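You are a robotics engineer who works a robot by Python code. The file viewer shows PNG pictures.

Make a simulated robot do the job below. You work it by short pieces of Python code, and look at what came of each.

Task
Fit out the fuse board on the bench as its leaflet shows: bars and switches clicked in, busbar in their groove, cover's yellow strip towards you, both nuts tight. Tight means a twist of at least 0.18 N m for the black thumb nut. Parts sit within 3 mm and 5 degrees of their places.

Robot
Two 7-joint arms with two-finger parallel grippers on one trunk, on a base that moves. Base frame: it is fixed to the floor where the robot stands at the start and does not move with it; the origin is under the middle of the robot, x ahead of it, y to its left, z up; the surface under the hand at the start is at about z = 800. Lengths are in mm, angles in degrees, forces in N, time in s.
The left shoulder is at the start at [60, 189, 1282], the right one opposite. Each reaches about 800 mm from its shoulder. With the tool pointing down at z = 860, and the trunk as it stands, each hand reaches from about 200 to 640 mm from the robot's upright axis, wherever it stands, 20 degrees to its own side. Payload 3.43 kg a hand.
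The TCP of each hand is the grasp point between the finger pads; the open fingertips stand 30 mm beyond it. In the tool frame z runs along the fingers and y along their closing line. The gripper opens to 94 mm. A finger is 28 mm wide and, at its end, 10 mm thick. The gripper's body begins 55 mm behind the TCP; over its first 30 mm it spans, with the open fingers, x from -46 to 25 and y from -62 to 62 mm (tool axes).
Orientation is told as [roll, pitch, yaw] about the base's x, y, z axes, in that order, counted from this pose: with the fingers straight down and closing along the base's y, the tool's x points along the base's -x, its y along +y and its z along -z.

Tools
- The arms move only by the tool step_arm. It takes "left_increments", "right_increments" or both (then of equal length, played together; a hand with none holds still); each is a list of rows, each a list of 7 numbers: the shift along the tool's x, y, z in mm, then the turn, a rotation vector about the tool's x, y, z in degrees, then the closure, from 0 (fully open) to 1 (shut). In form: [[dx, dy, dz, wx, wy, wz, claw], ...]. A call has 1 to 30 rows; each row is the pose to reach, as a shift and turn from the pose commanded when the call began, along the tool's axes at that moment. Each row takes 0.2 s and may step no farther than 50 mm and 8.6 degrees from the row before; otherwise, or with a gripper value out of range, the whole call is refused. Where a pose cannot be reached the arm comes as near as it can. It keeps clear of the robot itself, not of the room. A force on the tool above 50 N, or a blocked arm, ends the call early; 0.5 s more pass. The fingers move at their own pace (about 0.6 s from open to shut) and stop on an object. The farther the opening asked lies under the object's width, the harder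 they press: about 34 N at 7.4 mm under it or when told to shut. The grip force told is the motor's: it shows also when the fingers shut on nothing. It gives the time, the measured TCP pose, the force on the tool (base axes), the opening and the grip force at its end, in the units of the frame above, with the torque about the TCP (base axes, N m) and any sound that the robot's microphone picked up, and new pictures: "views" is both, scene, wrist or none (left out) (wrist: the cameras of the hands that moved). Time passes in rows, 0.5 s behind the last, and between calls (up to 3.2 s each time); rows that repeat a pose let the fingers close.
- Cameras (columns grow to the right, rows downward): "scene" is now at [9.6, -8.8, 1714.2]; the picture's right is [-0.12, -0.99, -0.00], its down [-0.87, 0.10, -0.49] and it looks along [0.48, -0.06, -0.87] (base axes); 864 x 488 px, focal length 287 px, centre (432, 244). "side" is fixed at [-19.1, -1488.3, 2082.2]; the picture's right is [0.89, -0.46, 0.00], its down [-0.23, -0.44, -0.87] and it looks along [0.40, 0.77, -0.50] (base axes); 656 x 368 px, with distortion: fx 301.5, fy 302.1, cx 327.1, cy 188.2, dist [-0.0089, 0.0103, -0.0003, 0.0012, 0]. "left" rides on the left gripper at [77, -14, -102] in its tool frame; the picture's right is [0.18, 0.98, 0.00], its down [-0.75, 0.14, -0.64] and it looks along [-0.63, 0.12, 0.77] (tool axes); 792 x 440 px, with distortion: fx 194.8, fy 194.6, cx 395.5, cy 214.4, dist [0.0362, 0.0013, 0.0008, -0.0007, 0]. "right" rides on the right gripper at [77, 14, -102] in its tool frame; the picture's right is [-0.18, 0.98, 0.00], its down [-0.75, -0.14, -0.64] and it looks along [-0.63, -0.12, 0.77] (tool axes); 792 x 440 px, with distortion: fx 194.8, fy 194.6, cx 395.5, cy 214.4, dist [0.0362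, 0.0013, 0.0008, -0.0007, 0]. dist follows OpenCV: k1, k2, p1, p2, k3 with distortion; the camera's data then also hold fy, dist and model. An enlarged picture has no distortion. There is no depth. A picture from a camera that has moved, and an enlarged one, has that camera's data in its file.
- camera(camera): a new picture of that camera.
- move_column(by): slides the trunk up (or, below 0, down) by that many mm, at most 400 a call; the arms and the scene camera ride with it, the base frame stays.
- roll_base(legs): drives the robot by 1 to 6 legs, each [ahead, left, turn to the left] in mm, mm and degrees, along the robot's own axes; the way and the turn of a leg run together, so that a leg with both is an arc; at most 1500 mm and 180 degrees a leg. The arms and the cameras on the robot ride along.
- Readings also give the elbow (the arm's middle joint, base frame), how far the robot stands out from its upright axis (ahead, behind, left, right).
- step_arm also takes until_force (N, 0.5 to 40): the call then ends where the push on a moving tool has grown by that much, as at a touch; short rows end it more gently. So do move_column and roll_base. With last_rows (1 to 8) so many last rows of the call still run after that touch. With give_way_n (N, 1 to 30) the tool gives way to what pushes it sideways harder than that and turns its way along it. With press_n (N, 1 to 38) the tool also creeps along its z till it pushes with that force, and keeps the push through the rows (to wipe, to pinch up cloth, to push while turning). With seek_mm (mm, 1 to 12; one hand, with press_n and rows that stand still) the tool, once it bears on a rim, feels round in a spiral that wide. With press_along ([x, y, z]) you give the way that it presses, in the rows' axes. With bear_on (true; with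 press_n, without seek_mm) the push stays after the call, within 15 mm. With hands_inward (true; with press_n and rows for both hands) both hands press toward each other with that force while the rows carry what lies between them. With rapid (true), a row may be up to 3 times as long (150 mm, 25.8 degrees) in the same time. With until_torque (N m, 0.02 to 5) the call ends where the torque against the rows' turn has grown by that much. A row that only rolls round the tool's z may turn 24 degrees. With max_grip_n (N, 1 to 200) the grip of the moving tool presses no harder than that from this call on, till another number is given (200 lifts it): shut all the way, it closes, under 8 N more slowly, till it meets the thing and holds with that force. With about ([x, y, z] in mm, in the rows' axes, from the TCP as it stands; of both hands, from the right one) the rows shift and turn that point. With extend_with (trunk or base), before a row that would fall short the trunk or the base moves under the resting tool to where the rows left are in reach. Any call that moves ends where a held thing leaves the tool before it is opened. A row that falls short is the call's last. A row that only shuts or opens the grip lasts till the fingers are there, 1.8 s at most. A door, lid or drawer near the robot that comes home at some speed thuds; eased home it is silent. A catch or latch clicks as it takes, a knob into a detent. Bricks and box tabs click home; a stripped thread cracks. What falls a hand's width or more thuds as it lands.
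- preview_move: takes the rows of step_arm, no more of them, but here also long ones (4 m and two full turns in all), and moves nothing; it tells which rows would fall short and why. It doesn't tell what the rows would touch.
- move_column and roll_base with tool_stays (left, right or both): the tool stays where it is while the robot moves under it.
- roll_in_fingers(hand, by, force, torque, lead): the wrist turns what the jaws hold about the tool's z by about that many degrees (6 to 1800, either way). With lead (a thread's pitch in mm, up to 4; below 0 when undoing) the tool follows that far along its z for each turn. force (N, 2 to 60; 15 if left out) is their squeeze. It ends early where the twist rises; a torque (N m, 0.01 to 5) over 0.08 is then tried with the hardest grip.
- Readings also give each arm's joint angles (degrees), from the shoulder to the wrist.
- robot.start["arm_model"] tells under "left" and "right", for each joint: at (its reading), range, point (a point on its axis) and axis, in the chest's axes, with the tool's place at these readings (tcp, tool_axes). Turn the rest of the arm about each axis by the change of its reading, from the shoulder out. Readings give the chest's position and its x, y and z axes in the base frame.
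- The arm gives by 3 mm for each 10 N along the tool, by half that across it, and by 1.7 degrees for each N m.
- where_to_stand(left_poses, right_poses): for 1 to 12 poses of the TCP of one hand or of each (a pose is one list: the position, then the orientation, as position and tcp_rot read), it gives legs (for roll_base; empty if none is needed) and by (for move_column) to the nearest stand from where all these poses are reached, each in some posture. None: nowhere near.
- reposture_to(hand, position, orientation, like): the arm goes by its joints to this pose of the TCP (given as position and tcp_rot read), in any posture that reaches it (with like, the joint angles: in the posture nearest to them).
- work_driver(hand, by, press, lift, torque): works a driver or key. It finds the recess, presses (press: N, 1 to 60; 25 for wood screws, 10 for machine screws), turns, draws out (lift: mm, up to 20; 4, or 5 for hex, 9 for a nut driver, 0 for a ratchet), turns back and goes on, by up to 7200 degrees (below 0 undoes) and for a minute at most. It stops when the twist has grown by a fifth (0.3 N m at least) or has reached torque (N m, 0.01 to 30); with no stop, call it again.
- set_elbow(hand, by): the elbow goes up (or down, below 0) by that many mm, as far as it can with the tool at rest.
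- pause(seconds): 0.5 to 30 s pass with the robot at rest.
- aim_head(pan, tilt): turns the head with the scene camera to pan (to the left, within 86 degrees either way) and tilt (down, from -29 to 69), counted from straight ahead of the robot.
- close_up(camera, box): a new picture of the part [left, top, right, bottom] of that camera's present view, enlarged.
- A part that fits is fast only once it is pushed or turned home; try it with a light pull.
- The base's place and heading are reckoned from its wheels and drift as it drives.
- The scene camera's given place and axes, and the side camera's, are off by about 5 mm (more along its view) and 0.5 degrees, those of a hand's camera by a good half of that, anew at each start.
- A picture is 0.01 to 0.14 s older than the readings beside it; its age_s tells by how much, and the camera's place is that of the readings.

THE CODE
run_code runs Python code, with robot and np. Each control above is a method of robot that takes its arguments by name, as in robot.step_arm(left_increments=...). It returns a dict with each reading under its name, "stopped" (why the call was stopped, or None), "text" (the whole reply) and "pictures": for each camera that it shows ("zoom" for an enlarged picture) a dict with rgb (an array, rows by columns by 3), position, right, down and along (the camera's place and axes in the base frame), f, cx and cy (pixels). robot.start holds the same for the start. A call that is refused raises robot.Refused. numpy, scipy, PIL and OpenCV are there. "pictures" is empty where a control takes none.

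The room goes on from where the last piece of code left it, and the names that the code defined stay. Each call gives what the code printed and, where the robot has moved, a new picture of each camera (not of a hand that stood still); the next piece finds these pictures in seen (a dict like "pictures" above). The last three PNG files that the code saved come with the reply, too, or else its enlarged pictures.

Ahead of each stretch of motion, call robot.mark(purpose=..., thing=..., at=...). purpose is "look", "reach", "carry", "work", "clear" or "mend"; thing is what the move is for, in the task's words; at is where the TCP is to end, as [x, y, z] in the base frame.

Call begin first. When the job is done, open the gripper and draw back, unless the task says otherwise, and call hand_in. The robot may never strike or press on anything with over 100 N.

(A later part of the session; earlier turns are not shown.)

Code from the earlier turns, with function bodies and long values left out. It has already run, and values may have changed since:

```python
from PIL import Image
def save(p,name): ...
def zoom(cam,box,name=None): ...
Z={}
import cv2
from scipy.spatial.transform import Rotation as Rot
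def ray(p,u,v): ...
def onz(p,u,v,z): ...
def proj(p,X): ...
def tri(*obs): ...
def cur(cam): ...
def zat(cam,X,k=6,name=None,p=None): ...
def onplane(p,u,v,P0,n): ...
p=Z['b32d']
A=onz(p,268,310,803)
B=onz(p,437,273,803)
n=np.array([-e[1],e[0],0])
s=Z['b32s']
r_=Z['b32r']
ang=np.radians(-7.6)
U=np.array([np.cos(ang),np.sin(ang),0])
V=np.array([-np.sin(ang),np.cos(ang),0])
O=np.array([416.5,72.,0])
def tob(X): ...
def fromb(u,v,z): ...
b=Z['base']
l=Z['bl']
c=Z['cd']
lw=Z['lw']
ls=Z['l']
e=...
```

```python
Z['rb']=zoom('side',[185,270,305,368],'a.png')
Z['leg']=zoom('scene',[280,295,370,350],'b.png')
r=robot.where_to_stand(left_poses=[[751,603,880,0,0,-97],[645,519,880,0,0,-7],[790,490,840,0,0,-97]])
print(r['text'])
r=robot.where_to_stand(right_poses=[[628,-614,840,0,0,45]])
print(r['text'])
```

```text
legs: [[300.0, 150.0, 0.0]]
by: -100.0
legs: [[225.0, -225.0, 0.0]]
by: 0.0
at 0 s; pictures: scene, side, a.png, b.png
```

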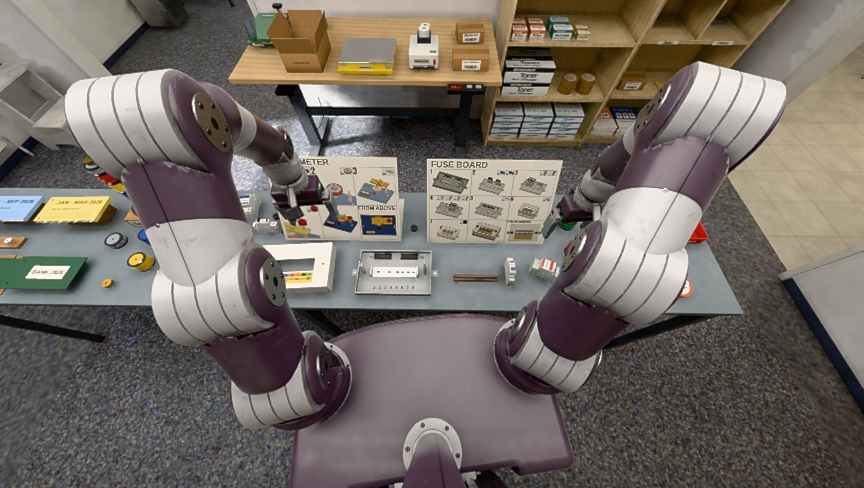

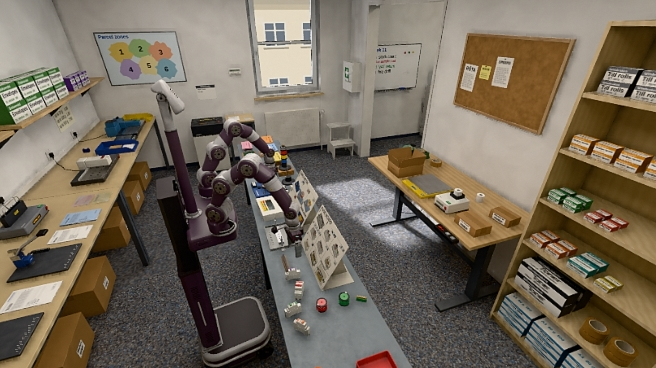

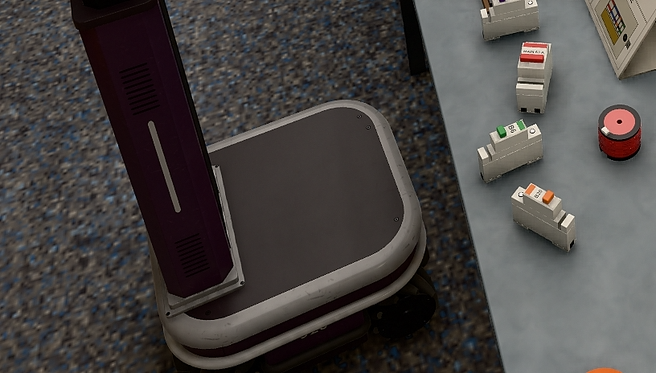

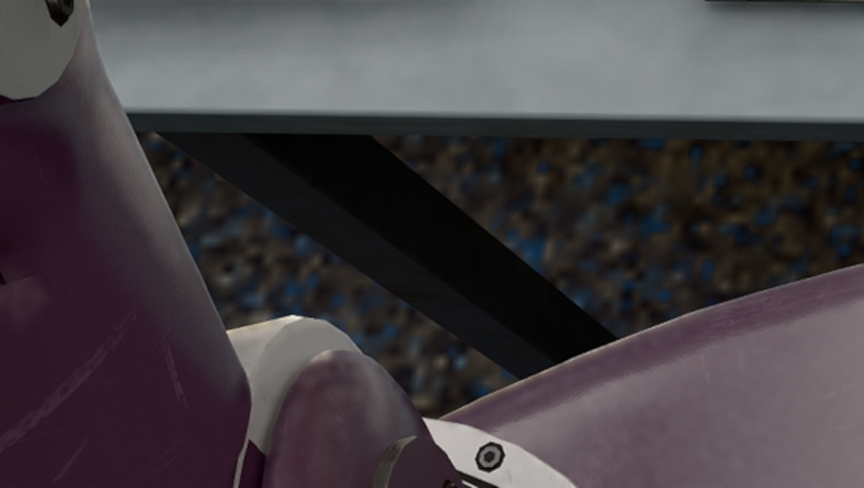

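```python
p=Z['rb']
print('leg foot',tob(onz(p,409,75,0)),tob(onz(p,426,71,0)))
for z in (150,200,230): print(z,'right rim',onz(p,320,327,z),'left rim',onz(p,270,122,z),'front',onz(p,426,232,z),'back',onz(p,163,325,z),'col',onz(p,228,281,z))
print('wheel',onz(p,415,335,0),onz(p,437,298,40))
AM=robot.start['arm_model']
R0=np.diag([-1.,1,-1])
def Rof(rpy): return Rot.from_euler('xyz',rpy,degrees=True).as_matrix()@R0
def rpyof(R): return Rot.from_matrix(R@R0).as_euler('xyz',degrees=True)
def fk(h,q,pts=False):
    m=AM[h];R=np.eye(3);t=np.zeros(3);P=[]
    for i in range(7):
        a=np.array(m['axis'][i]);a=a/np.linalg.norm(a);pt=np.array(m['point'][i])
        P.append(R@pt+t)
        Ri=Rot.from_rotvec(a*np.radians(q[i]-m['at'][i])).as_matrix()
        t=t+R@(pt-Ri@pt);R=R@Ri
    if pts: return np.array(P)
    return R@np.array(m['tcp'])+t,R@np.array(m['tool_axes']).T
ST=dict(robot.start)
def upd(r):
    for k,v in r.items():
        if k not in('pictures',): ST[k]=v
    return r
def pose(h): return np.array(ST[h+'_position'],float),Rof(ST[h+'_tcp_rot'])
def rowto(h,P,R,claw,ref=None):
    P0,R0_=ref if ref is not None else pose(h)
    return [float(x) for x in list(R0_.T@(np.array(P)-P0))+list(Rot.from_matrix(R0_.T@R).as_rotvec(degrees=True))+[claw]]
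# reach test by preview (moves nothing)
for h,sg in (('left',1),('right',-1)):
  for P,yaw in [([160,0,885],90),([160,0,885],-90),([200,0,885],90),([200,0,885],-90),([200,-50*sg,960],90),([200,-50*sg,960],-90),([240,0,840],0),([58+380,sg*(189+380),880],0),([58+370,sg*(189+370),840],0)]:
    r=robot.preview_move(**{h+'_increments':[rowto(h,P,Rof([0,0,yaw]),0)]})
    print(h,P,yaw,r['text'].replace('\n',' | ')[:300])
```

```text
leg foot [-111.05  318.98    0.  ] [-71.92 317.58   0.  ]
150 right rim [  20.54 -198.12  150.  ] left rim [ 31.85 277.97 150.  ] front [ 239.36 -107.41  150.  ] back [-220.02  -70.97  150.  ] col [-105.85  -39.09  150.  ]
200 right rim [  19.51 -231.51  200.  ] left rim [ 30.53 232.27 200.  ] front [ 232.67 -143.14  200.  ] back [-214.82 -107.65  200.  ] col [-103.6   -76.59  200.  ]
230 right rim [  18.9  -251.54  230.  ] left rim [ 29.74 204.84 230.  ] front [ 228.66 -164.58  230.  ] back [-211.7  -129.66  230.  ] col [-102.26  -99.09  230.  ]
wheel [ 176.21 -193.04    0.  ] [ 230.2  -168.88   40.  ]
left [160, 0, 885] 90 left hand would fall short: row 1 (row 1: the arm would meet the robot's body; short by 62.0 mm and 12.0 degrees; the last pose is in reach with the trunk moved by -350.0 mm; with extend_with the robot looks for a place from which the rows are in reach)
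left [160, 0, 885] -90 left hand would fall short: row 1 (row 1: the arm would meet the robot's body; short by 61.0 mm and 12.0 degrees; the last pose is in reach with the trunk moved by -350.0 mm; with extend_with the robot looks for a place from which the rows are in reach)
left [200, 0, 885] 90 every row is in reach
left [200, 0, 885] -90 every row is in reach
left [200, -50, 960] 90 every row is in reach
left [200, -50, 960] -90 every row is in reach
left [240, 0, 840] 0 every row is in reach
left [438, 569, 880] 0 every row is in reach
left [428, 559, 840] 0 every row is in reach
right [160, 0, 885] 90 right hand would fall short: row 1 (row 1: the arm would meet the robot's body; short by 214.0 mm and 40.0 degrees; the last pose is in reach with the trunk moved by -350.0 mm; with extend_with the robot looks for a place from which the rows are in reach)
right [160, 0, 885] -90 right hand would fall short: row 1 (row 1: the arm would meet the robot's body; short by 95.0 mm and 17.0 degrees; the last pose is in reach with the trunk moved by -350.0 mm; with extend_with the robot looks for a place from which the rows are in reach)
right [200, 0, 885] 90 every row is in reach
right [200, 0, 885] -90 every row is in reach
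right [200, 50, 960] 90 every row is in reach
right [200, 50, 960] -90 every row is in reach
right [240, 0, 840] 0 every row is in reach
right [438, -569, 880] 0 every row is in reach
right [428, -559, 840] 0 every row is in reach
at 0 s; pictures: scene, side
```

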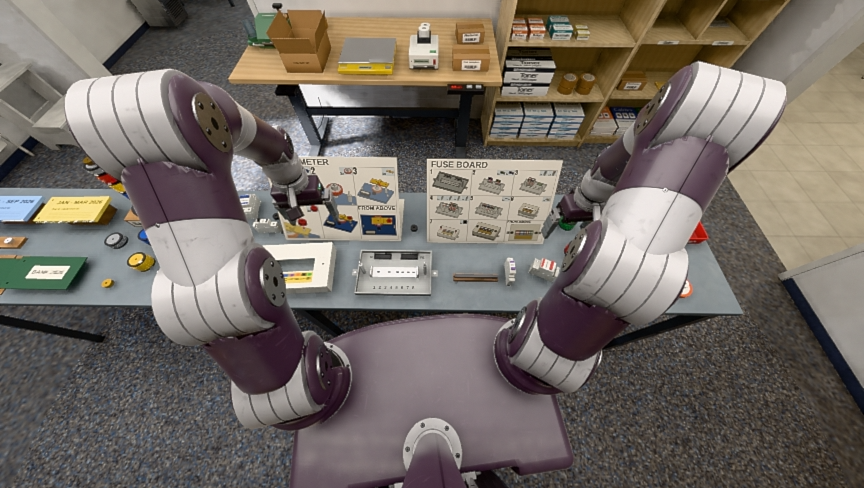

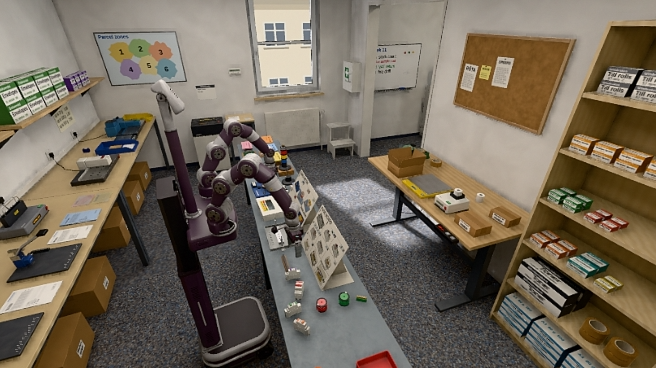

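```python
p=Z['gb']
A=onz(p,324,200,802);B=onz(p,448,222,802);e=(B-A)/np.linalg.norm(B-A);n=np.array([-e[1],e[0],0]);print(A,B,np.linalg.norm(B-A),np.degrees(np.arctan2(e[1],e[0])))
for nm,u,v,off in [('green top',326,167,0),('green top2',451,188,0),('brass top',331,152,2),('brass top2',448,172,2)]:
    X=onplane(p,u,v,A+n*off,n)-A; print(nm,round(X@e,1),round(X[2],1))
for u,v in [(333,137),(450,157),(448,172),(331,152)]:
    X=onz(p,u,v,832)-A; print(X@e,X@n)
X=onz(p,454,169,822)-A;print(X@e,X@n)
GB=(A+B)/2+n*7; print(GB,tob(GB))
print('green spool',tob(onz(p,180,150,845)),tob(onz(p,115,150,845)),tob(onz(p,180,271,802)))
for nm,X in [('leaf corner',[465,-468,808]),('leaf topR',[618,-487,1065]),('leaf topL',[672,-72,1062]),('meter topR',[690,21,1066]),('robot',[-3.5,3.2,0]),('rh',ST['right_position']),('lh',ST['left_position'])]: print(nm,tob(X))
print(tob(onz(Z['sm'],341,430,805)),tob(onz(Z['sm'],511,439,805)),tob(onz(Z['sm'],426,340,814)),tob(onz(Z['sm'],402,340,814)),tob(onz(Z['sm'],450,340,814)))
```

```text
[ 600.99 -606.44  802.  ] [ 642.22 -640.49  802.  ] 53.46773248272337 -39.54913596384526
green top -0.1 20.7
green top2 53.4 21.3
brass top 1.4 28.1
brass top2 51.4 28.4
1.308261103481723 8.471821988463994
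51.47561807335928 8.66494078573702
51.467800613634594 0.5968868311914742
1.5237819492123748 0.35672748207118454
53.558727319237434 11.336519880166685
[ 626.06 -618.07  802.  ] [ 298.99 -656.29  802.  ]
green spool [ 209.08 -636.21  845.  ] [ 183.15 -627.02  845.  ] [ 200.1  -661.25  802.  ]
leaf corner [ 119.49 -528.84  808.  ]
leaf topR [ 273.66 -527.44 1065.  ]
leaf topL [ 272.3  -108.94 1062.  ]
meter topR [ 277.84  -14.38 1066.  ]
robot [-407.21 -123.74    0.  ]
rh [  -2.63 -472.5  1105.8 ]
lh [   7.11  165.19 1140.2 ]
[125.19 -13.39 805.  ] [ 120.7  -108.86  805.  ] [179.84 -59.16 814.  ] [179.65 -45.47 814.  ] [180.03 -72.86 814.  ]
at 0 s; pictures: none, as the robot has not moved
```

```python
from scipy.spatial.transform import Slerp
CL={'left':0.0,'right':0.0}
def cl(mm): return float(np.clip(1-mm/94.,0,1))
def plan(h,wps,vmax=42,wmax=8.0,blend=40,n=None,ease=2.5):
    # wps: list of (P, R or rpy or None, claw or None); returns list of (P,R,claw), one per row
    P0,Rr=pose(h);Ps=[P0];Rs=[Rr];Cs=[CL[h]]
    for w in wps:
        P,R,c=(list(w)+[None,None])[:3]
        Ps.append(np.array(P,float))
        Rs.append(Rs[-1] if R is None else (Rof(R) if np.array(R).shape==(3,) else np.array(R)))
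        Cs.append(Cs[-1] if c is None else c)
    E=np.unwrap(np.radians([rpyof(R) for R in Rs]),axis=0)*180/np.pi
    X=np.c_[np.array(Ps),E,Cs]
    pts=[X[0]]
    for i in range(1,len(X)-1):
        la=np.linalg.norm(X[i,:3]-X[i-1,:3])+1e-6;lb=np.linalg.norm(X[i+1,:3]-X[i,:3])+1e-6
        a=X[i]+(X[i-1]-X[i])*min(0.5,blend/la);b=X[i]+(X[i+1]-X[i])*min(0.5,blend/lb)
        for t in np.linspace(0,1,15): pts.append((1-t)**2*a+2*t*(1-t)*X[i]+t*t*b)
    pts.append(X[-1]);pts=np.array(pts)
    d=np.diff(pts,axis=0)
    c=np.maximum(np.linalg.norm(d[:,:3],axis=1)/vmax,np.linalg.norm(d[:,3:6],axis=1)/wmax)+1e-9
    s=np.r_[0,np.cumsum(c)];L=s[-1]
    N=n or max(2,int(np.ceil(L+min(ease,max(L,1)))))
    tt=(np.arange(N)+.5);e=max(min(ease,N/2),.5)
    v=np.minimum(1,np.minimum(tt/e,(N-tt)/e));ss=np.cumsum(v)/v.sum()*L
    Y=np.array([np.interp(ss,s,pts[:,k]) for k in range(7)]).T
    return [(y[:3],Rof(y[3:6]),float(np.clip(y[6],0,1))) for y in Y]
def brief(r,hs=('left','right')):
    print('t',r.get('time_s'),'stopped:',r['stopped'])
    for h in hs:
        print(' ',h,'bench',tob(ST[h+'_position']),'rot',ST[h+'_tcp_rot'],'F',ST[h+'_force'],'T',ST[h+'_torque'],'open',ST[h+'_opening'],'grip',ST[h+'_gripper_force'],'q',ST[h+'_joint angles'])
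    std=set(robot.start.keys())
    for k in r:
        if k not in std: print('  *',k,':',r[k])
def run(plans,hold=0,**kw):
    for h in plans: plans[h]=plans[h]+[plans[h][-1]]*hold
    N=len(next(iter(plans.values())));k=int(np.ceil(N/30));m=int(np.ceil(N/k))
    for i in range(0,N,m):
        a={h+'_increments':[rowto(h,*x) for x in pl[i:i+m]] for h,pl in plans.items()}
        r=upd(robot.step_arm(**a,**kw))
        for h,pl in plans.items(): CL[h]=pl[i:i+m][-1][2]
        if r['stopped']: break
    brief(r,list(plans)); return r
def go(h,wps,vmax=42,wmax=8.0,blend=40,n=None,hold=0,**kw):
    return run({h:plan(h,wps,vmax,wmax,blend,n)},hold,**kw)
def go2(wl,wr,vmax=42,blend=40,hold=0,**kw):
    n=max(len(plan('left',wl,vmax,blend=blend)),len(plan('right',wr,vmax,blend=blend)))
    return run({'left':plan('left',wl,vmax,blend=blend,n=n),'right':plan('right',wr,vmax,blend=blend,n=n)},hold,**kw)
def prev(h,wps,**kw):
    pl=plan(h,wps,**kw); idx=np.unique(np.linspace(0,len(pl)-1,min(30,len(pl))).round().astype(int))
    r=robot.preview_move(**{h+'_increments':[rowto(h,*pl[i]) for i in idx]}); print(len(pl),'rows:',r['text']); return 'every row' in r['text']
def leg_to(u,v,hd=-7.6):
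    x,y,t=ST['robot x, y, heading'];D=fromb(u,v,0)[:2]-[x,y];th=np.radians(hd-t);a=-np.radians(t)-th/2
    d=np.array([[np.cos(a),-np.sin(a)],[np.sin(a),np.cos(a)]])@D
    return [float(d[0]),float(d[1]),float(hd-t)]
def mark(p,t,P): robot.mark(purpose=p,thing=t,at=[float(x) for x in P])
mark('reach','green bar',GB+[0,0,41])
r=upd(robot.roll_base(legs=[leg_to(-200,-220)]))
print(r['text'])
```

```text
time_s: 2.3
left_position: [669.6, 57.0, 1141.2]
left_tcp_rot: [0.2, 0.1, -7.1]
left_force: [-0.2, 0.3, -0.1]
left_torque: [-0.01, -0.01, 0.03]
left_opening: 94.0
left_gripper_force: 0.0
left_joint angles: [7.0, 27.5, 6.1, 107.9, -0.1, 38.6, -6.9]
left_elbow: [473.2, 55.4, 1535.0]
right_position: [501.1, -558.6, 1105.2]
right_tcp_rot: [0.2, 0.1, -7.0]
right_force: [0.1, -0.5, -0.8]
right_torque: [0.03, -0.02, 0.01]
right_opening: 94.4
right_gripper_force: 0.1
right_joint angles: [35.4, 21.0, 20.9, 107.3, 0.0, 30.9, -35.4]
right_elbow: [373.5, -440.6, 1527.0]
trunk travel left (down, up): [-854.0, 136.0]
robot x, y, heading: [200.1, -119.7, -7.0]
stands out: [492.0, 265.0, 297.0, 458.0]
chest position: [200.4, -121.9, 1282.1]
chest axes: [[0.9923, -0.1237, -0.002], [0.1237, 0.9923, 0.0007], [0.0018, -0.001, 1.0]]
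head pan, tilt: [-6.8, 60.8]
at 2 s; pictures: scene, right, left, side
```

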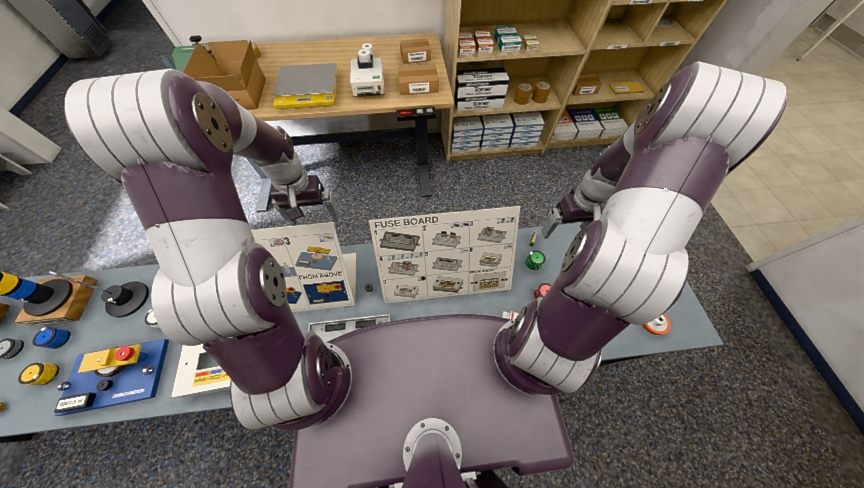

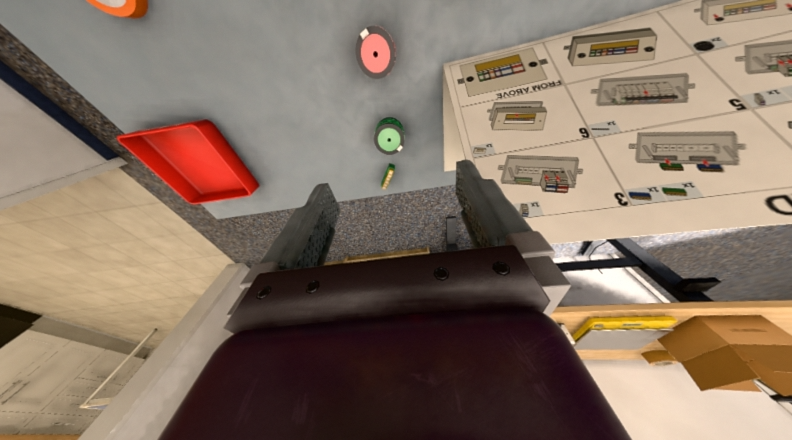

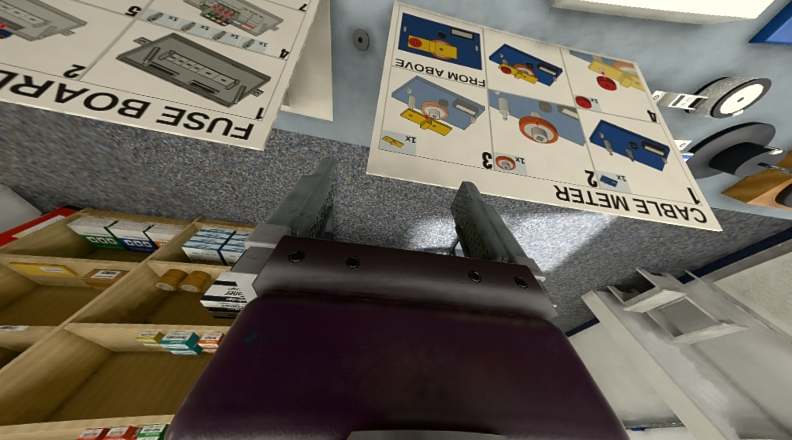

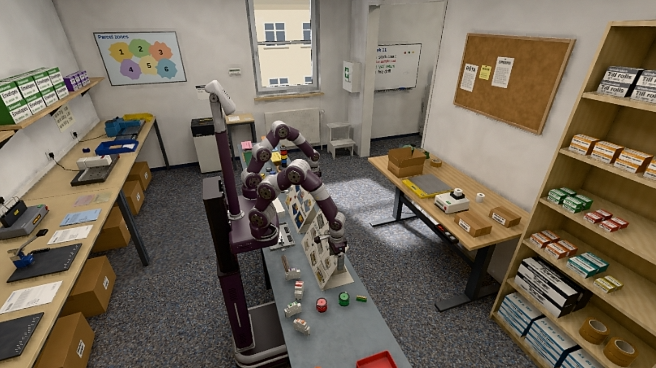

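```python
Z['gbs']=zat('scene',GB,8,'a.png')
Z['gbr']=zat('right',GB,6,'b.png')
Z['ll']=zoom('left',[620,50,792,220],'c.png')
```

```text
at 2 s; pictures: a.png, b.png, c.png
```

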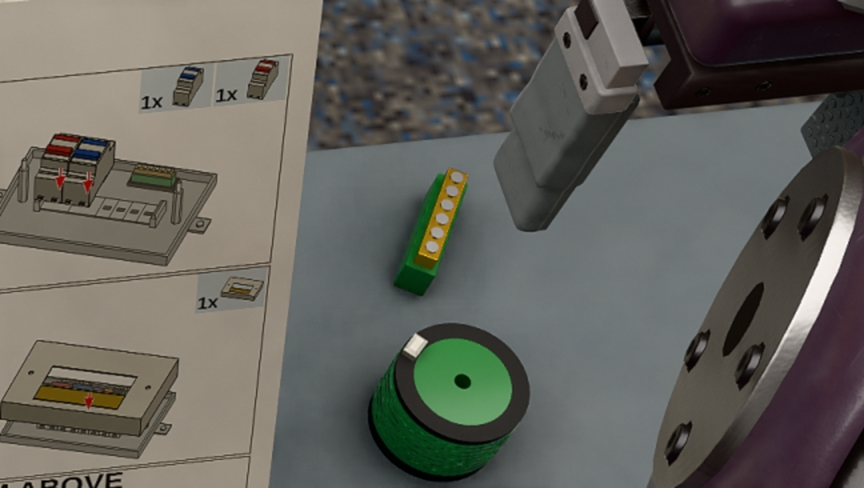

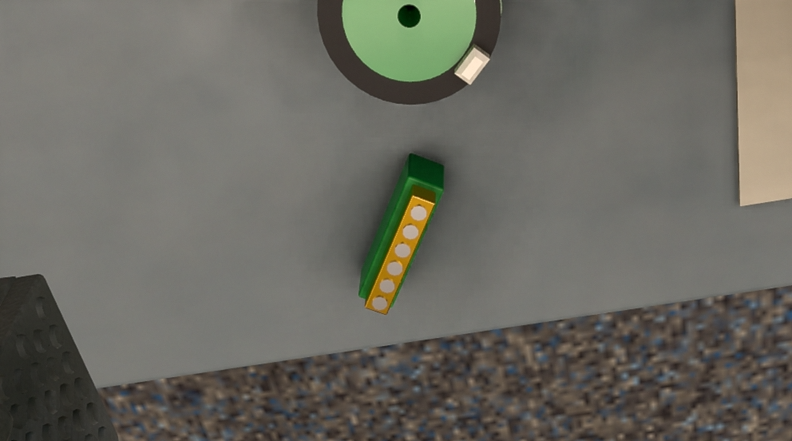

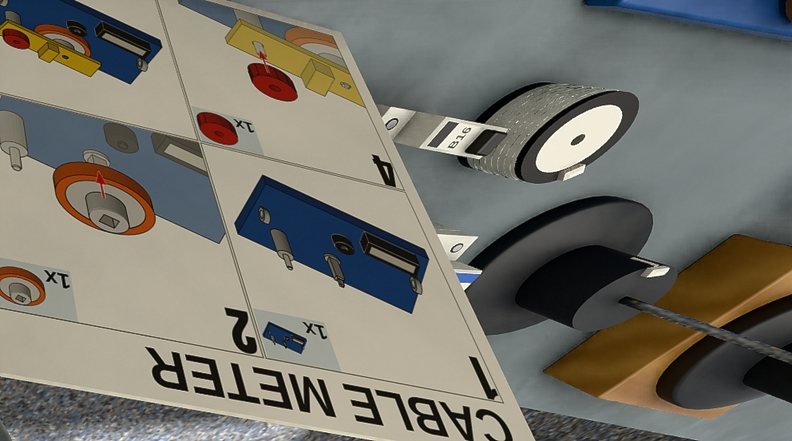

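```python
Z['ls']=zoom('scene',[0,250,220,420],'a.png')
Z['s4']=zoom('side',[235,135,315,215],'b.png')
Z['rs']=zoom('scene',[490,210,730,360],'c.png')
```

```text
at 2 s; pictures: a.png, b.png, c.png
```

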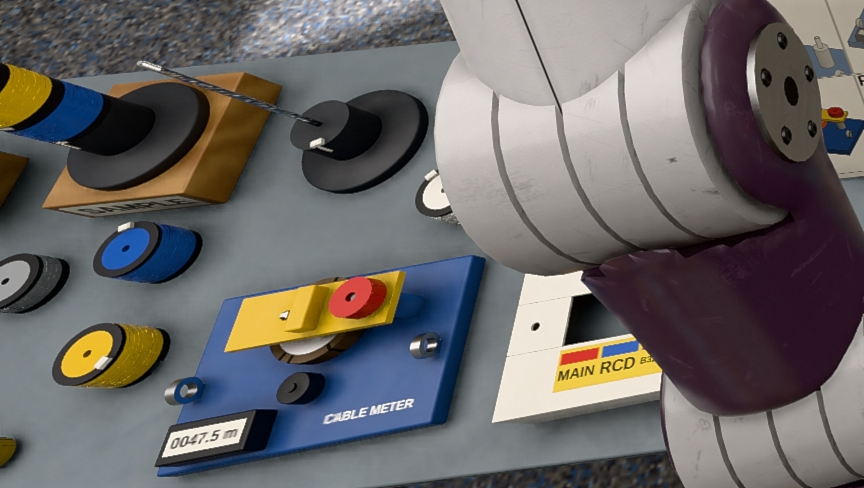

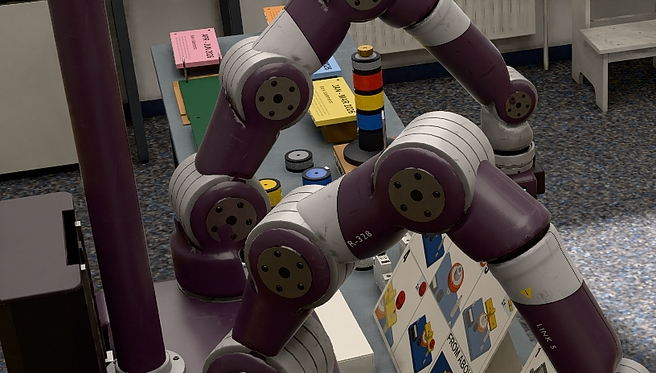

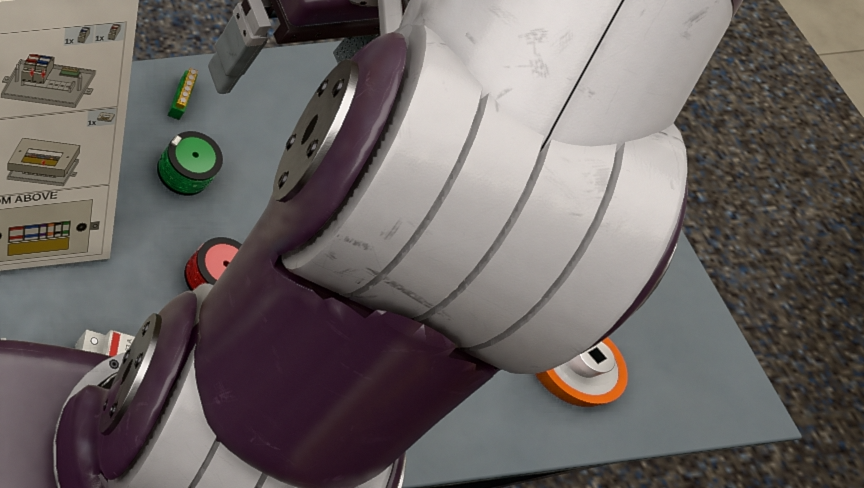

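```python
s=Z['gbs'];r_=Z['gbr']
A,e1=tri((s,433,246),(r_,419,213));B,e2=tri((s,457,177.5),(r_,379.5,303.5))
print(tob(A),tob(B),e1,e2,np.degrees(np.arctan2(*(B-A)[[1,0]])),np.linalg.norm(B-A))
print('bottom',[tob(tri((s,*a),(r_,*b_))[0]) for a,b_ in [((394,285),(444,165)),((421,295),(411,153))]])
print('spool',tob(tri((s,463,381),(r_,409,16))[0]))
GB=(A+B)/2; yawGB=np.degrees(np.arctan2(*(B-A)[[1,0]]))+90
print(tob(GB),yawGB)
prev('right',[(fromb(240,-665,1060),[0,0,25],cl(85)),([GB[0],GB[1],900],[0,0,yawGB],cl(76)),([GB[0],GB[1],842],)])
```

```text
[ 283.56 -643.38  829.77] [ 318.81 -665.46  827.38] [0.0009127644814197854, 0.0009127644814119968] [0.313336411589636, 0.31333641158950515] -39.668339560502794 41.66525378807337
bottom [array([ 281.26, -634.02,  799.84]), array([ 275.17, -645.26,  798.73])]
spool [ 211.77 -632.23  840.99]
[ 301.18 -654.42  828.58] 50.331660439497206
12 rows: every row is in reach
at 2 s; pictures: scene, side
```

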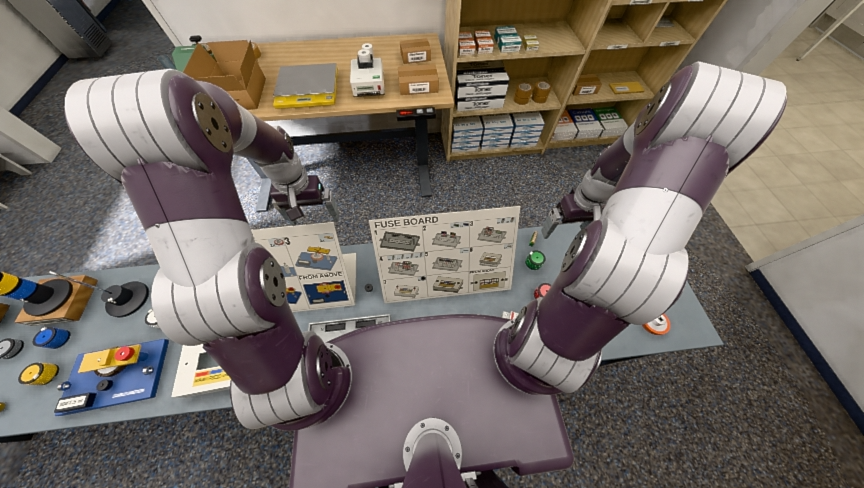

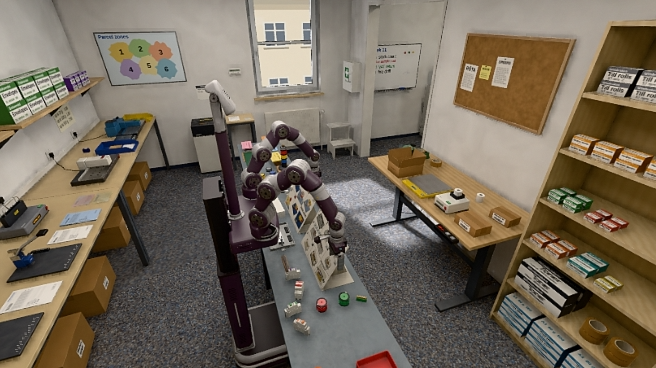

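```python
mark('reach','green bar',[GB[0],GB[1],842])
r=go('right',[(fromb(250,-662,1060),[0,0,30],cl(85)),([GB[0],GB[1],960],[0,0,yawGB],cl(74)),([GB[0],GB[1],885],)])
Z['g1']=zat('right',[GB[0],GB[1],835],3,'a.png')
Z['g1d']=zat('side',[GB[0],GB[1],860],8,'b.png')
Z['g1s']=zat('scene',[GB[0],GB[1],850],7,'c.png')
```

```text
t 5.2 stopped: None
  right bench [ 301.02 -653.83  882.4 ] rot [0.2, 0.1, 50.3] F [0.2, 1.2, 0.3] T [-0.01, 0.02, 0.02] open 74.9 grip 0.2 q [30.2, 74.7, 13.6, 57.4, -0.2, 34.3, -87.4]
  * right joints allow a turn about the tool's z of : [260.0, -80.0]
at 5 s; pictures: scene, right, side, a.png, b.png, c.png
```

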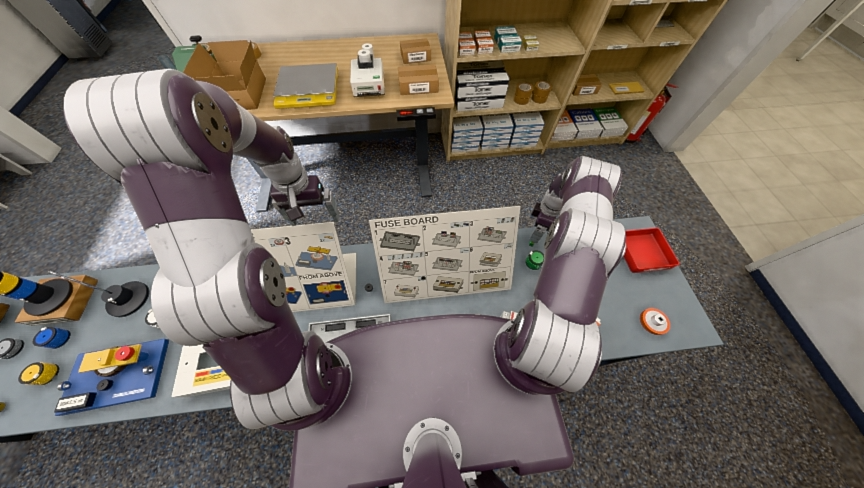

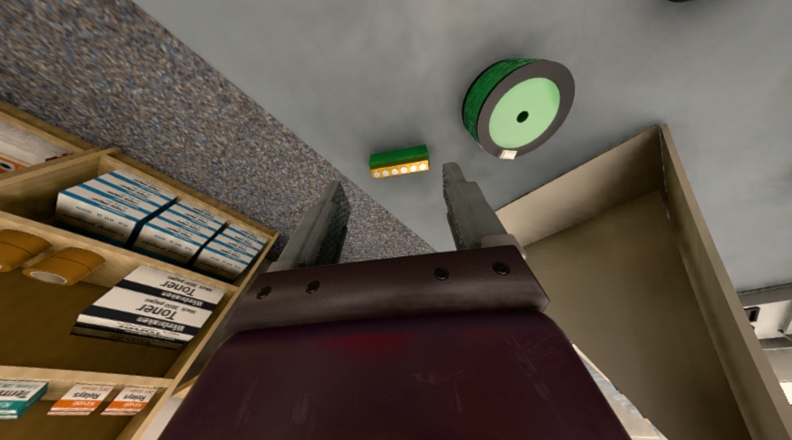

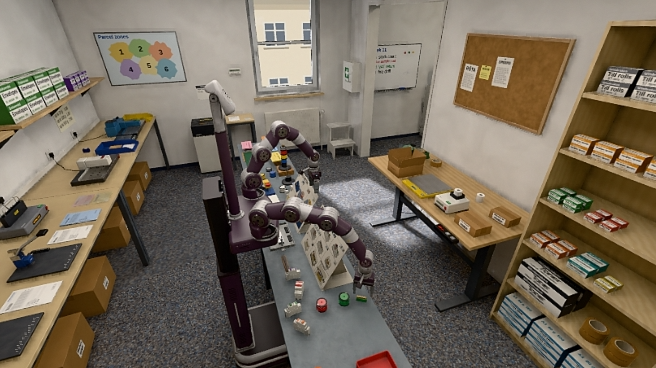

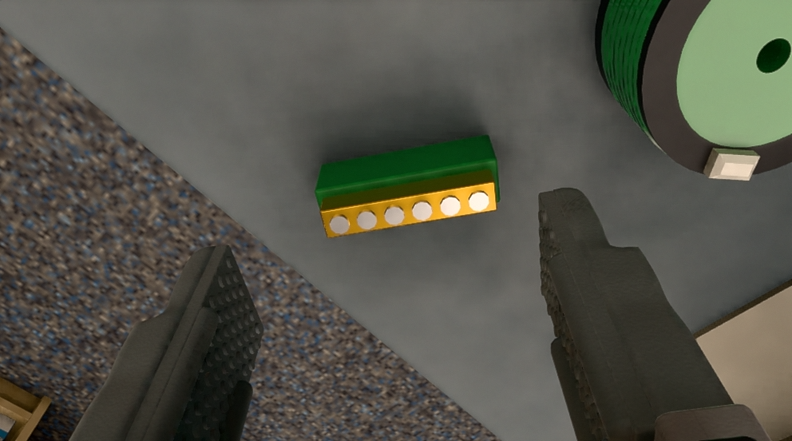

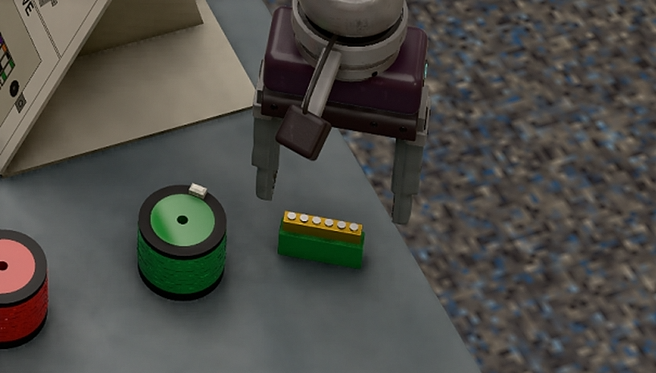

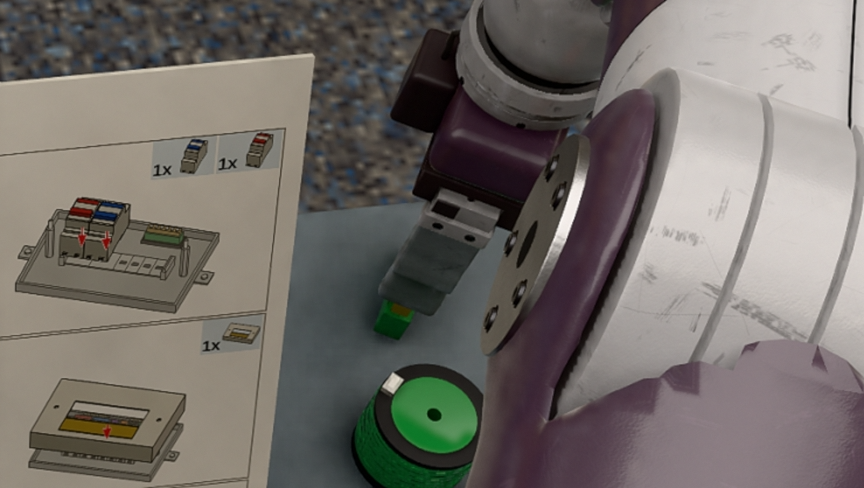

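```python
def tot(h,X,ps=None):
    P,R=ps or pose(h); return (np.array(X)-P)@R
def fromt(h,x,ps=None):
    P,R=ps or pose(h); return P+np.array(x)@R.T
def overlay(p,segs,name,pts=(),k=1):
    im=np.ascontiguousarray(np.asarray(p['rgb']).astype(np.uint8)).copy()
    if k!=1: im=cv2.resize(im,None,fx=k,fy=k,interpolation=cv2.INTER_CUBIC)
    for s in segs:
        a,b=s[0],s[1];col=s[2] if len(s)>2 else (255,0,255)
        q=(proj(p,np.linspace(a,b,8))+.5)*k-.5
        cv2.polylines(im,[np.round(q*16).astype(np.int32)],False,col,1,cv2.LINE_AA,4)
    for X in pts:
        q=(proj(p,X)+.5)*k-.5;cv2.drawMarker(im,(int(round(q[0])),int(round(q[1]))),(0,255,255),cv2.MARKER_CROSS,9,1)
    Image.fromarray(im).save(name)
def boxsegs(f,lo,hi,col=(255,0,255)):
    import itertools
    C={k:f([(lo,hi)[k[i]][i] for i in range(3)]) for k in itertools.product((0,1),repeat=3)}
    return [(C[a],C[b],col) for a in C for b in C if a<b and sum(x!=y for x,y in zip(a,b))==1]
PS={'g1':pose('right')}
g=Z['g1']
for a,b_,c in [((479,201),(419,213),(433,246)),((339.5,224.5),(379.5,303.5),(457,177.5)),((488,135),(411,153),(421,295)),((773,55),(409,16),(463,381))]:
    X,e=tri((g,*a),(Z['gbr'],*b_));X2,e2=tri((g,*a),(Z['gbr'],*b_),(Z['gbs'],*c)); print(tob(X),tot('right',X),np.round(e,2),'|',tob(X2),np.round(e2,2))
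o=ST['right_opening']/2
overlay(g,boxsegs(lambda x:fromt('right',x),[-14,o,-20],[14,o+10,30])+boxsegs(lambda x:fromt('right',x),[-14,-o-10,-20],[14,-o,30]),'a.png')
overlay(Z['g1d'],boxsegs(lambda x:fromt('right',x),[-14,o,-20],[14,o+10,30])+boxsegs(lambda x:fromt('right',x),[-14,-o-10,-20],[14,-o,30]),'b.png',pts=[A,B],k=2)
overlay(Z['g1s'],boxsegs(lambda x:fromt('right',x),[-14,o,-20],[14,o+10,30])+boxsegs(lambda x:fromt('right',x),[-14,-o-10,-20],[14,-o,30]),'c.png',pts=[A,B])
print(tot('right',g['position']))
```

```text
[ 280.76 -642.76  835.13] [ 1.3  22.88 47.36] [0.04 0.04] | [ 281.41 -642.21  833.57] [0.38 0.72 0.61]
[ 313.73 -664.03  836.06] [  1.8  -16.35  46.28] [0.17 0.17] | [ 315.31 -663.43  833.  ] [0.51 1.13 0.77]
[ 271.86 -644.51  805.45] [ 7.46 29.38 77.06] [0.01 0.01] | [ 272.65 -643.88  803.49] [0.53 0.85 0.87]
[ 210.19 -631.7   845.79] [29.45 88.58 36.98] [0.21 0.21] | [ 210.26 -631.17  844.75] [0.27 0.76 0.64]
[  77.63   14.43 -102.31]
at 5 s; pictures: a.png, b.png, c.png
```

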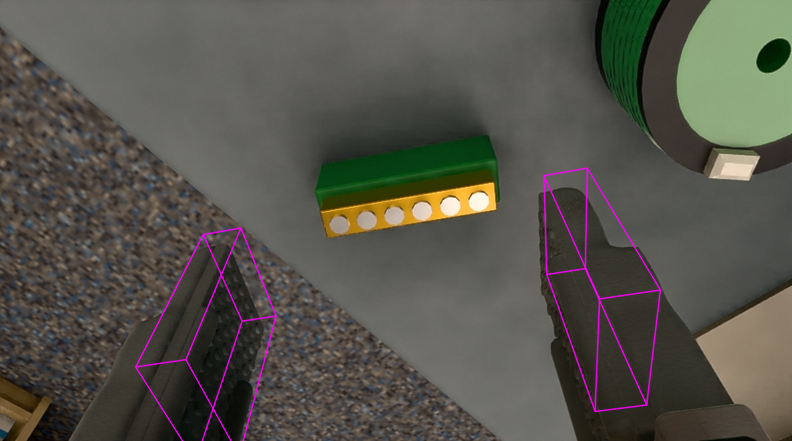

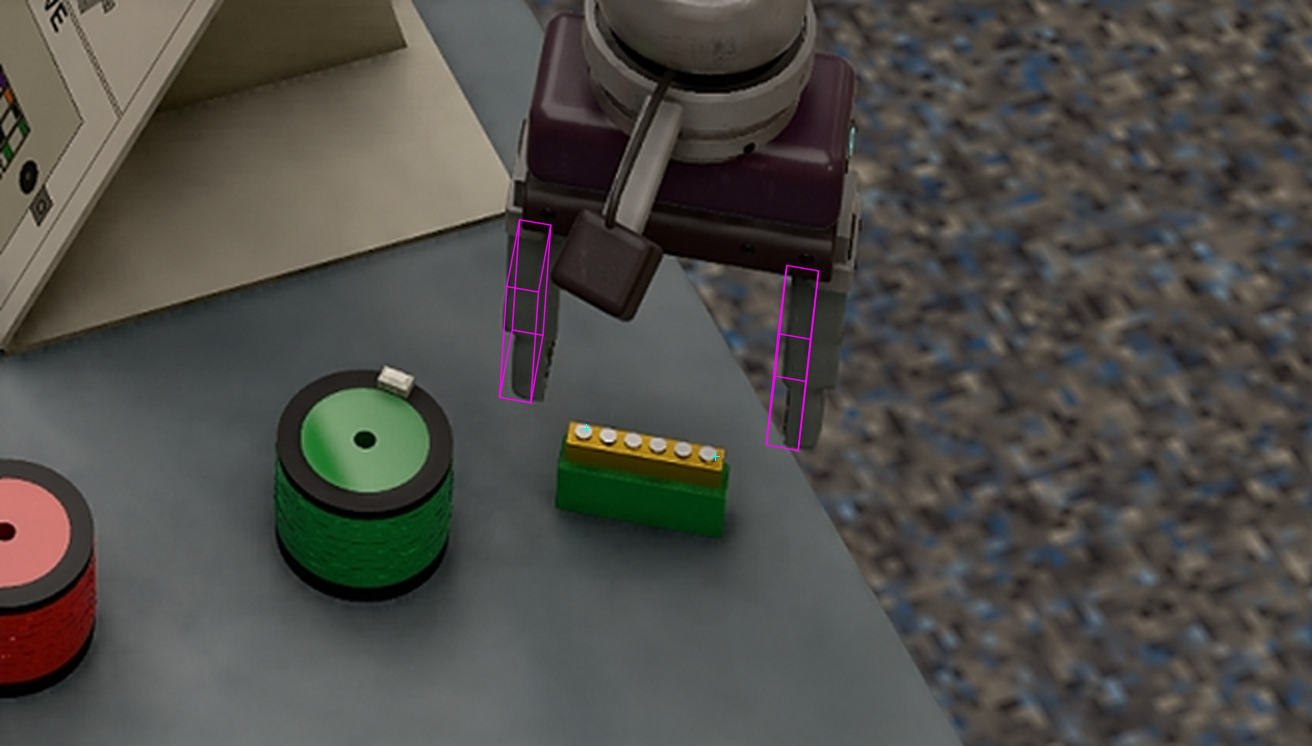

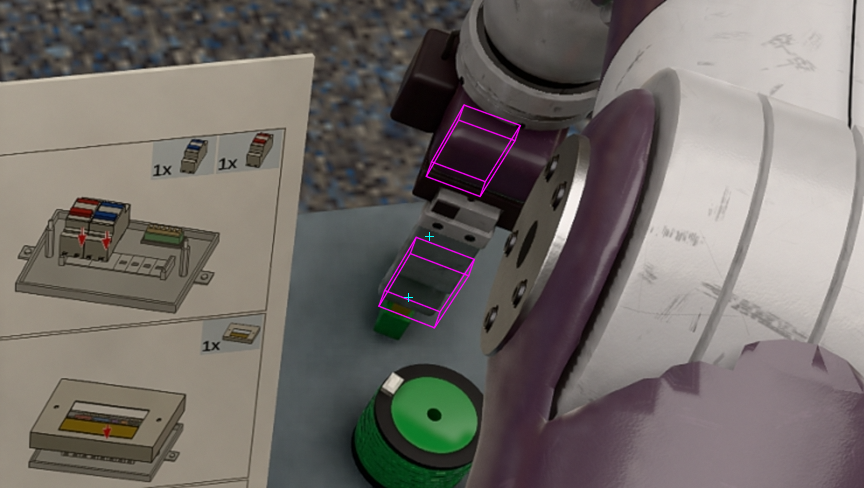

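```python
def camR(p): return np.array([p['right'],p['down'],p['along']]).T
for p,P,rp in [(Z['rw'],[351.4,-396.0,1105.8],[0,.1,0]),(Z['gbr'],[501.1,-558.6,1105.2],[.2,.1,-7.0]),(Z['g1'],ST['right_position'],ST['right_tcp_rot']),(Z['lw'],[445.4,234.8,1140.2],[0,.1,0]),(Z['ll'],[669.6,57.0,1141.2],[.2,.1,-7.1]),(cur('left'),ST['left_position'],ST['left_tcp_rot'])]:
    R=Rof(rp);print(P,p['position'],(p['position']-np.array(P))@R,Rot.from_matrix(R.T@camR(p)).as_euler('xyz',degrees=True))
print(ST['text'])
Rc=np.array(ST['chest axes']).T
for h in('left','right'):
    P,R=fk(h,ST[h+'_joint angles']);print(Rc@P+ST['chest position'],rpyof(Rc@R))
Z['fr1']=zoom('right',[290,160,422,233],'a.png')
Z['fr2']=zoom('right',[390,145,522,218],'b.png')
Z['fr3']=zoom('right',[220,140,580,340],'c.png')
```

```text
[351.4, -396.0, 1105.8] [ 276.2 -381.6 1207. ] [  75.38   14.4  -101.07] [-40.02   0.04 100.66]
[501.1, -558.6, 1105.2] [ 426.8 -533.4 1205.8] [  76.99   16.31 -100.41] [-39.96  -0.16 100.74]
[628.4, -615.9, 882.4] [ 568.1 -666.5  984.9] [  77.63   14.43 -102.31] [-39.91  -0.05 100.61]
[445.4, 234.8, 1140.2] [ 368.   219.4 1241.5] [  77.58  -15.4  -101.16] [-39.98  -0.07  79.37]
[669.6, 57.0, 1141.2] [ 590.2   51.5 1241.3] [  78.29  -14.92 -100.02] [-39.97  -0.04  79.41]
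[669.3, 57.4, 1141.3] [ 590.    51.8 1241.3] [ 78.17 -15.01 -99.92] [-39.99  -0.05  79.4 ]
time_s: 5.2
left_position: [669.3, 57.4, 1141.3]
left_tcp_rot: [0.2, 0.1, -7.1]
left_force: [-0.6, 0.9, -0.3]
left_torque: [0.01, 0.02, 0.0]
left_opening: 94.0
left_gripper_force: 0.2
left_joint angles: [7.0, 27.4, 6.1, 107.9, 0.0, 38.5, -7.0]
left_elbow: [473.3, 58.4, 1539.2]
right_position: [628.4, -615.9, 882.4]
right_tcp_rot: [0.2, 0.1, 50.3]
right_force: [0.2, 1.2, 0.3]
right_torque: [-0.01, 0.02, 0.02]
right_opening: 74.9
right_gripper_force: 0.2
right_joint angles: [30.2, 74.7, 13.6, 57.4, -0.2, 34.3, -87.4]
right_elbow: [483.7, -504.8, 1295.0]
right joints allow a turn about the tool's z of: [260.0, -80.0]
trunk travel left (down, up): [-854.0, 136.0]
robot x, y, heading: [199.9, -119.6, -7.0]
stands out: [543.0, 265.0, 297.0, 521.0]
chest position: [200.5, -121.7, 1282.1]
chest axes: [[0.9923, -0.1236, -0.0021], [0.1236, 0.9923, 0.0007], [0.002, -0.0009, 1.0]]
head pan, tilt: [-6.8, 60.8]
[ 667.22   58.49 1141.74] [ 0.03 -0.07 -7.11]
[ 627.31 -615.21  885.13] [ 0.03  0.12 50.28]
at 5 s; pictures: a.png, b.png, c.png
```

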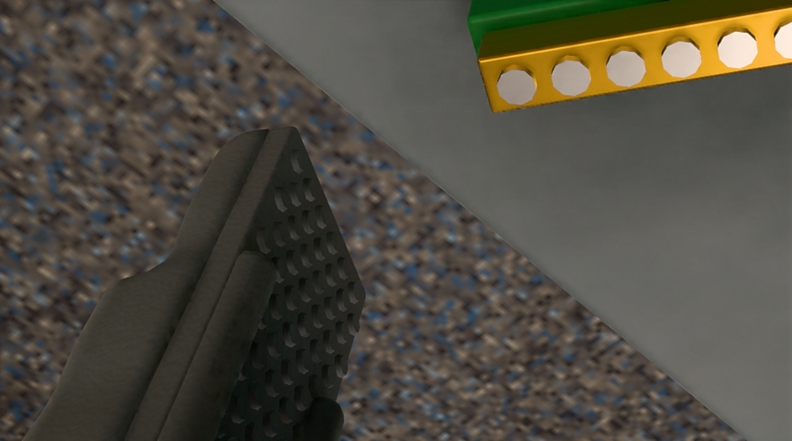

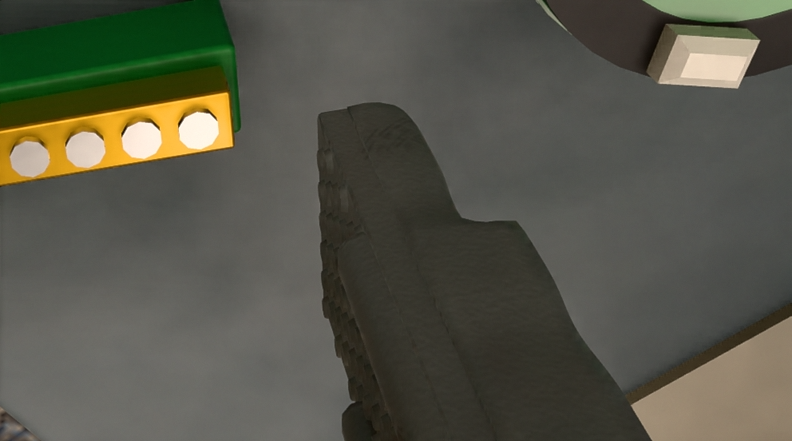

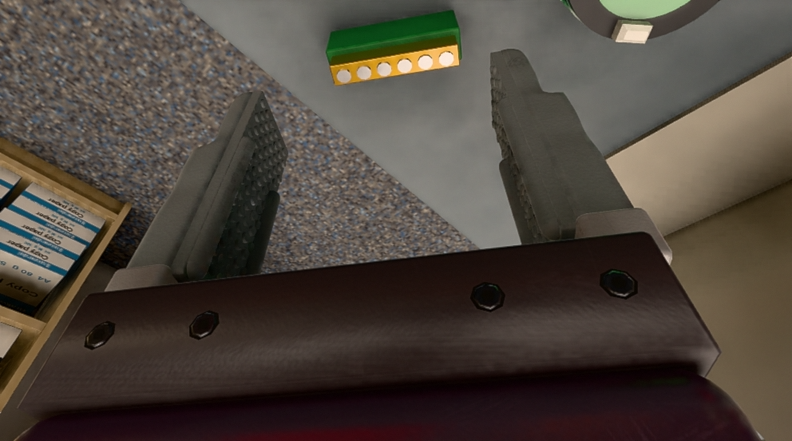

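```python
from scipy.optimize import least_squares
MN={'right':(np.array([77.1,14.45,-101.5]),Rot.from_euler('xyz',[-40,0,100.63],degrees=True).as_matrix()),
    'left':(np.array([77.1,-14.45,-101.5]),Rot.from_euler('xyz',[-40,0,79.37],degrees=True).as_matrix())}
def orth(M):
    u,s,vt=np.linalg.svd(M);return u@vt
def toolpose(h,p):
    R=orth(camR(p))@MN[h][1].T; return np.array(p['position'])-R@MN[h][0],R
LOG=[];PC={}
def upd(r):
    for k,v in r.items():
        if k!='pictures': ST[k]=v
    PC.clear(); return r
def pose(h):
    if h not in PC:
        p=cur(h);PC[h]=toolpose(h,p);LOG.append((h,ST['time_s'],ST[h+'_opening'],tuple(ST['robot x, y, heading']),p))
    return PC[h]
DL={'right':np.zeros(6),'left':np.zeros(6)}
def fix(h,p,d=None):
    d=DL[h] if d is None else d
    P,R=toolpose(h,p);Rc=R@Rot.from_rotvec(d[3:],degrees=True).as_matrix()@MN[h][1]
    q=dict(p);q['position']=P+R@(MN[h][0]+d[:3]);q['right'],q['down'],q['along']=Rc.T;return q
FO={'right':[('fr1',74.5,-1,1,(296,127)),('fr1',74.5,-1,-1,(365,295)),('fr2',74.5,1,1,(318,114)),('gbr',94.1,-1,1,(42,275)),('rw',94.1,-1,1,(381,400)),('rw',94.1,1,1,(689,347))],'left':[]}
TR={'right':[[('g1',479,201),('gbr',419,213)],[('g1',339.5,224.5),('gbr',379.5,303.5)],[('g1',488,135),('gbr',411,153)],[('g1',773,55),('gbr',409,16)],[('g1',733,166),('gbr',473,66)]],'left':[]}
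def calib(h):
    def res(x):
        d=x[:6];a,off=x[6:8];R=list(d[:3]/2.0)+list(d[3:]/0.25)+[(off-0.5)/0.7,(a-11)/3]
        for k,o,sy,sx,uv in FO[h]:
            q=fix(h,Z[k],d);X=fromt(h,[sx*a,sy*(o/2+off),30],toolpose(h,Z[k]))
            R+=list((proj(q,X)-uv)/q['f']*150/0.3)
        for t in TR[h]:
            ob=[(fix(h,Z[k],d),u,v) for k,u,v in t];X,_=tri(*ob)
            for q,u,v in ob: R+=list((proj(q,X)-[u,v])/1.2)
        return np.array(R)
    s=least_squares(res,np.r_[np.zeros(6),11,0.5]);C=np.linalg.inv(s.jac.T@s.jac)
    print(s.x,np.sqrt(np.diag(C)),s.fun);return s.x
x=calib('right');DL['right']=x[:6]
for t in TR['right']:
    X,e=tri(*[(fix('right',Z[k]),u,v) for k,u,v in t]);print(tob(X),tot('right',X),np.round(e,2))
print(pose('right')[0],rpyof(pose('right')[1]))
```

```text
[ 1.41  3.09  2.72  0.22  0.42  0.13 13.29  0.64] [0.73 0.56 1.12 0.17 0.11 0.14 0.24 0.39] [ 0.7   1.54  1.36  0.89  1.69  0.52  0.21  0.76  0.48  0.49  0.79 -0.61 -0.64 -0.19 -0.47  0.58 -0.28 -0.57  0.88 -0.21  0.04 -0.11  0.05  0.08  0.22 -0.46
  0.16  0.36 -0.01  0.05 -0.03 -0.03 -0.19  0.51 -0.26 -0.23 -0.22  0.51 -0.27 -0.31]
[ 278.21 -641.95  827.97] [ 1.16 25.54 55.2 ] [0.04 0.04]
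[ 312.19 -663.58  827.97] [  1.44 -14.74  55.09] [0.17 0.17]
[ 269.15 -643.92  797.56] [ 7.54 32.08 85.65] [0.02 0.02]
[ 206.5  -630.75  840.09] [29.8  92.28 43.37] [0.12 0.12]
[ 224.02 -613.94  843.07] [ 6.26 86.37 40.3 ] [0.15 0.15]
[ 628.   -616.47  883.09] [ 0.17  0.2  50.32]
at 5 s; pictures: none, as the robot has not moved
```

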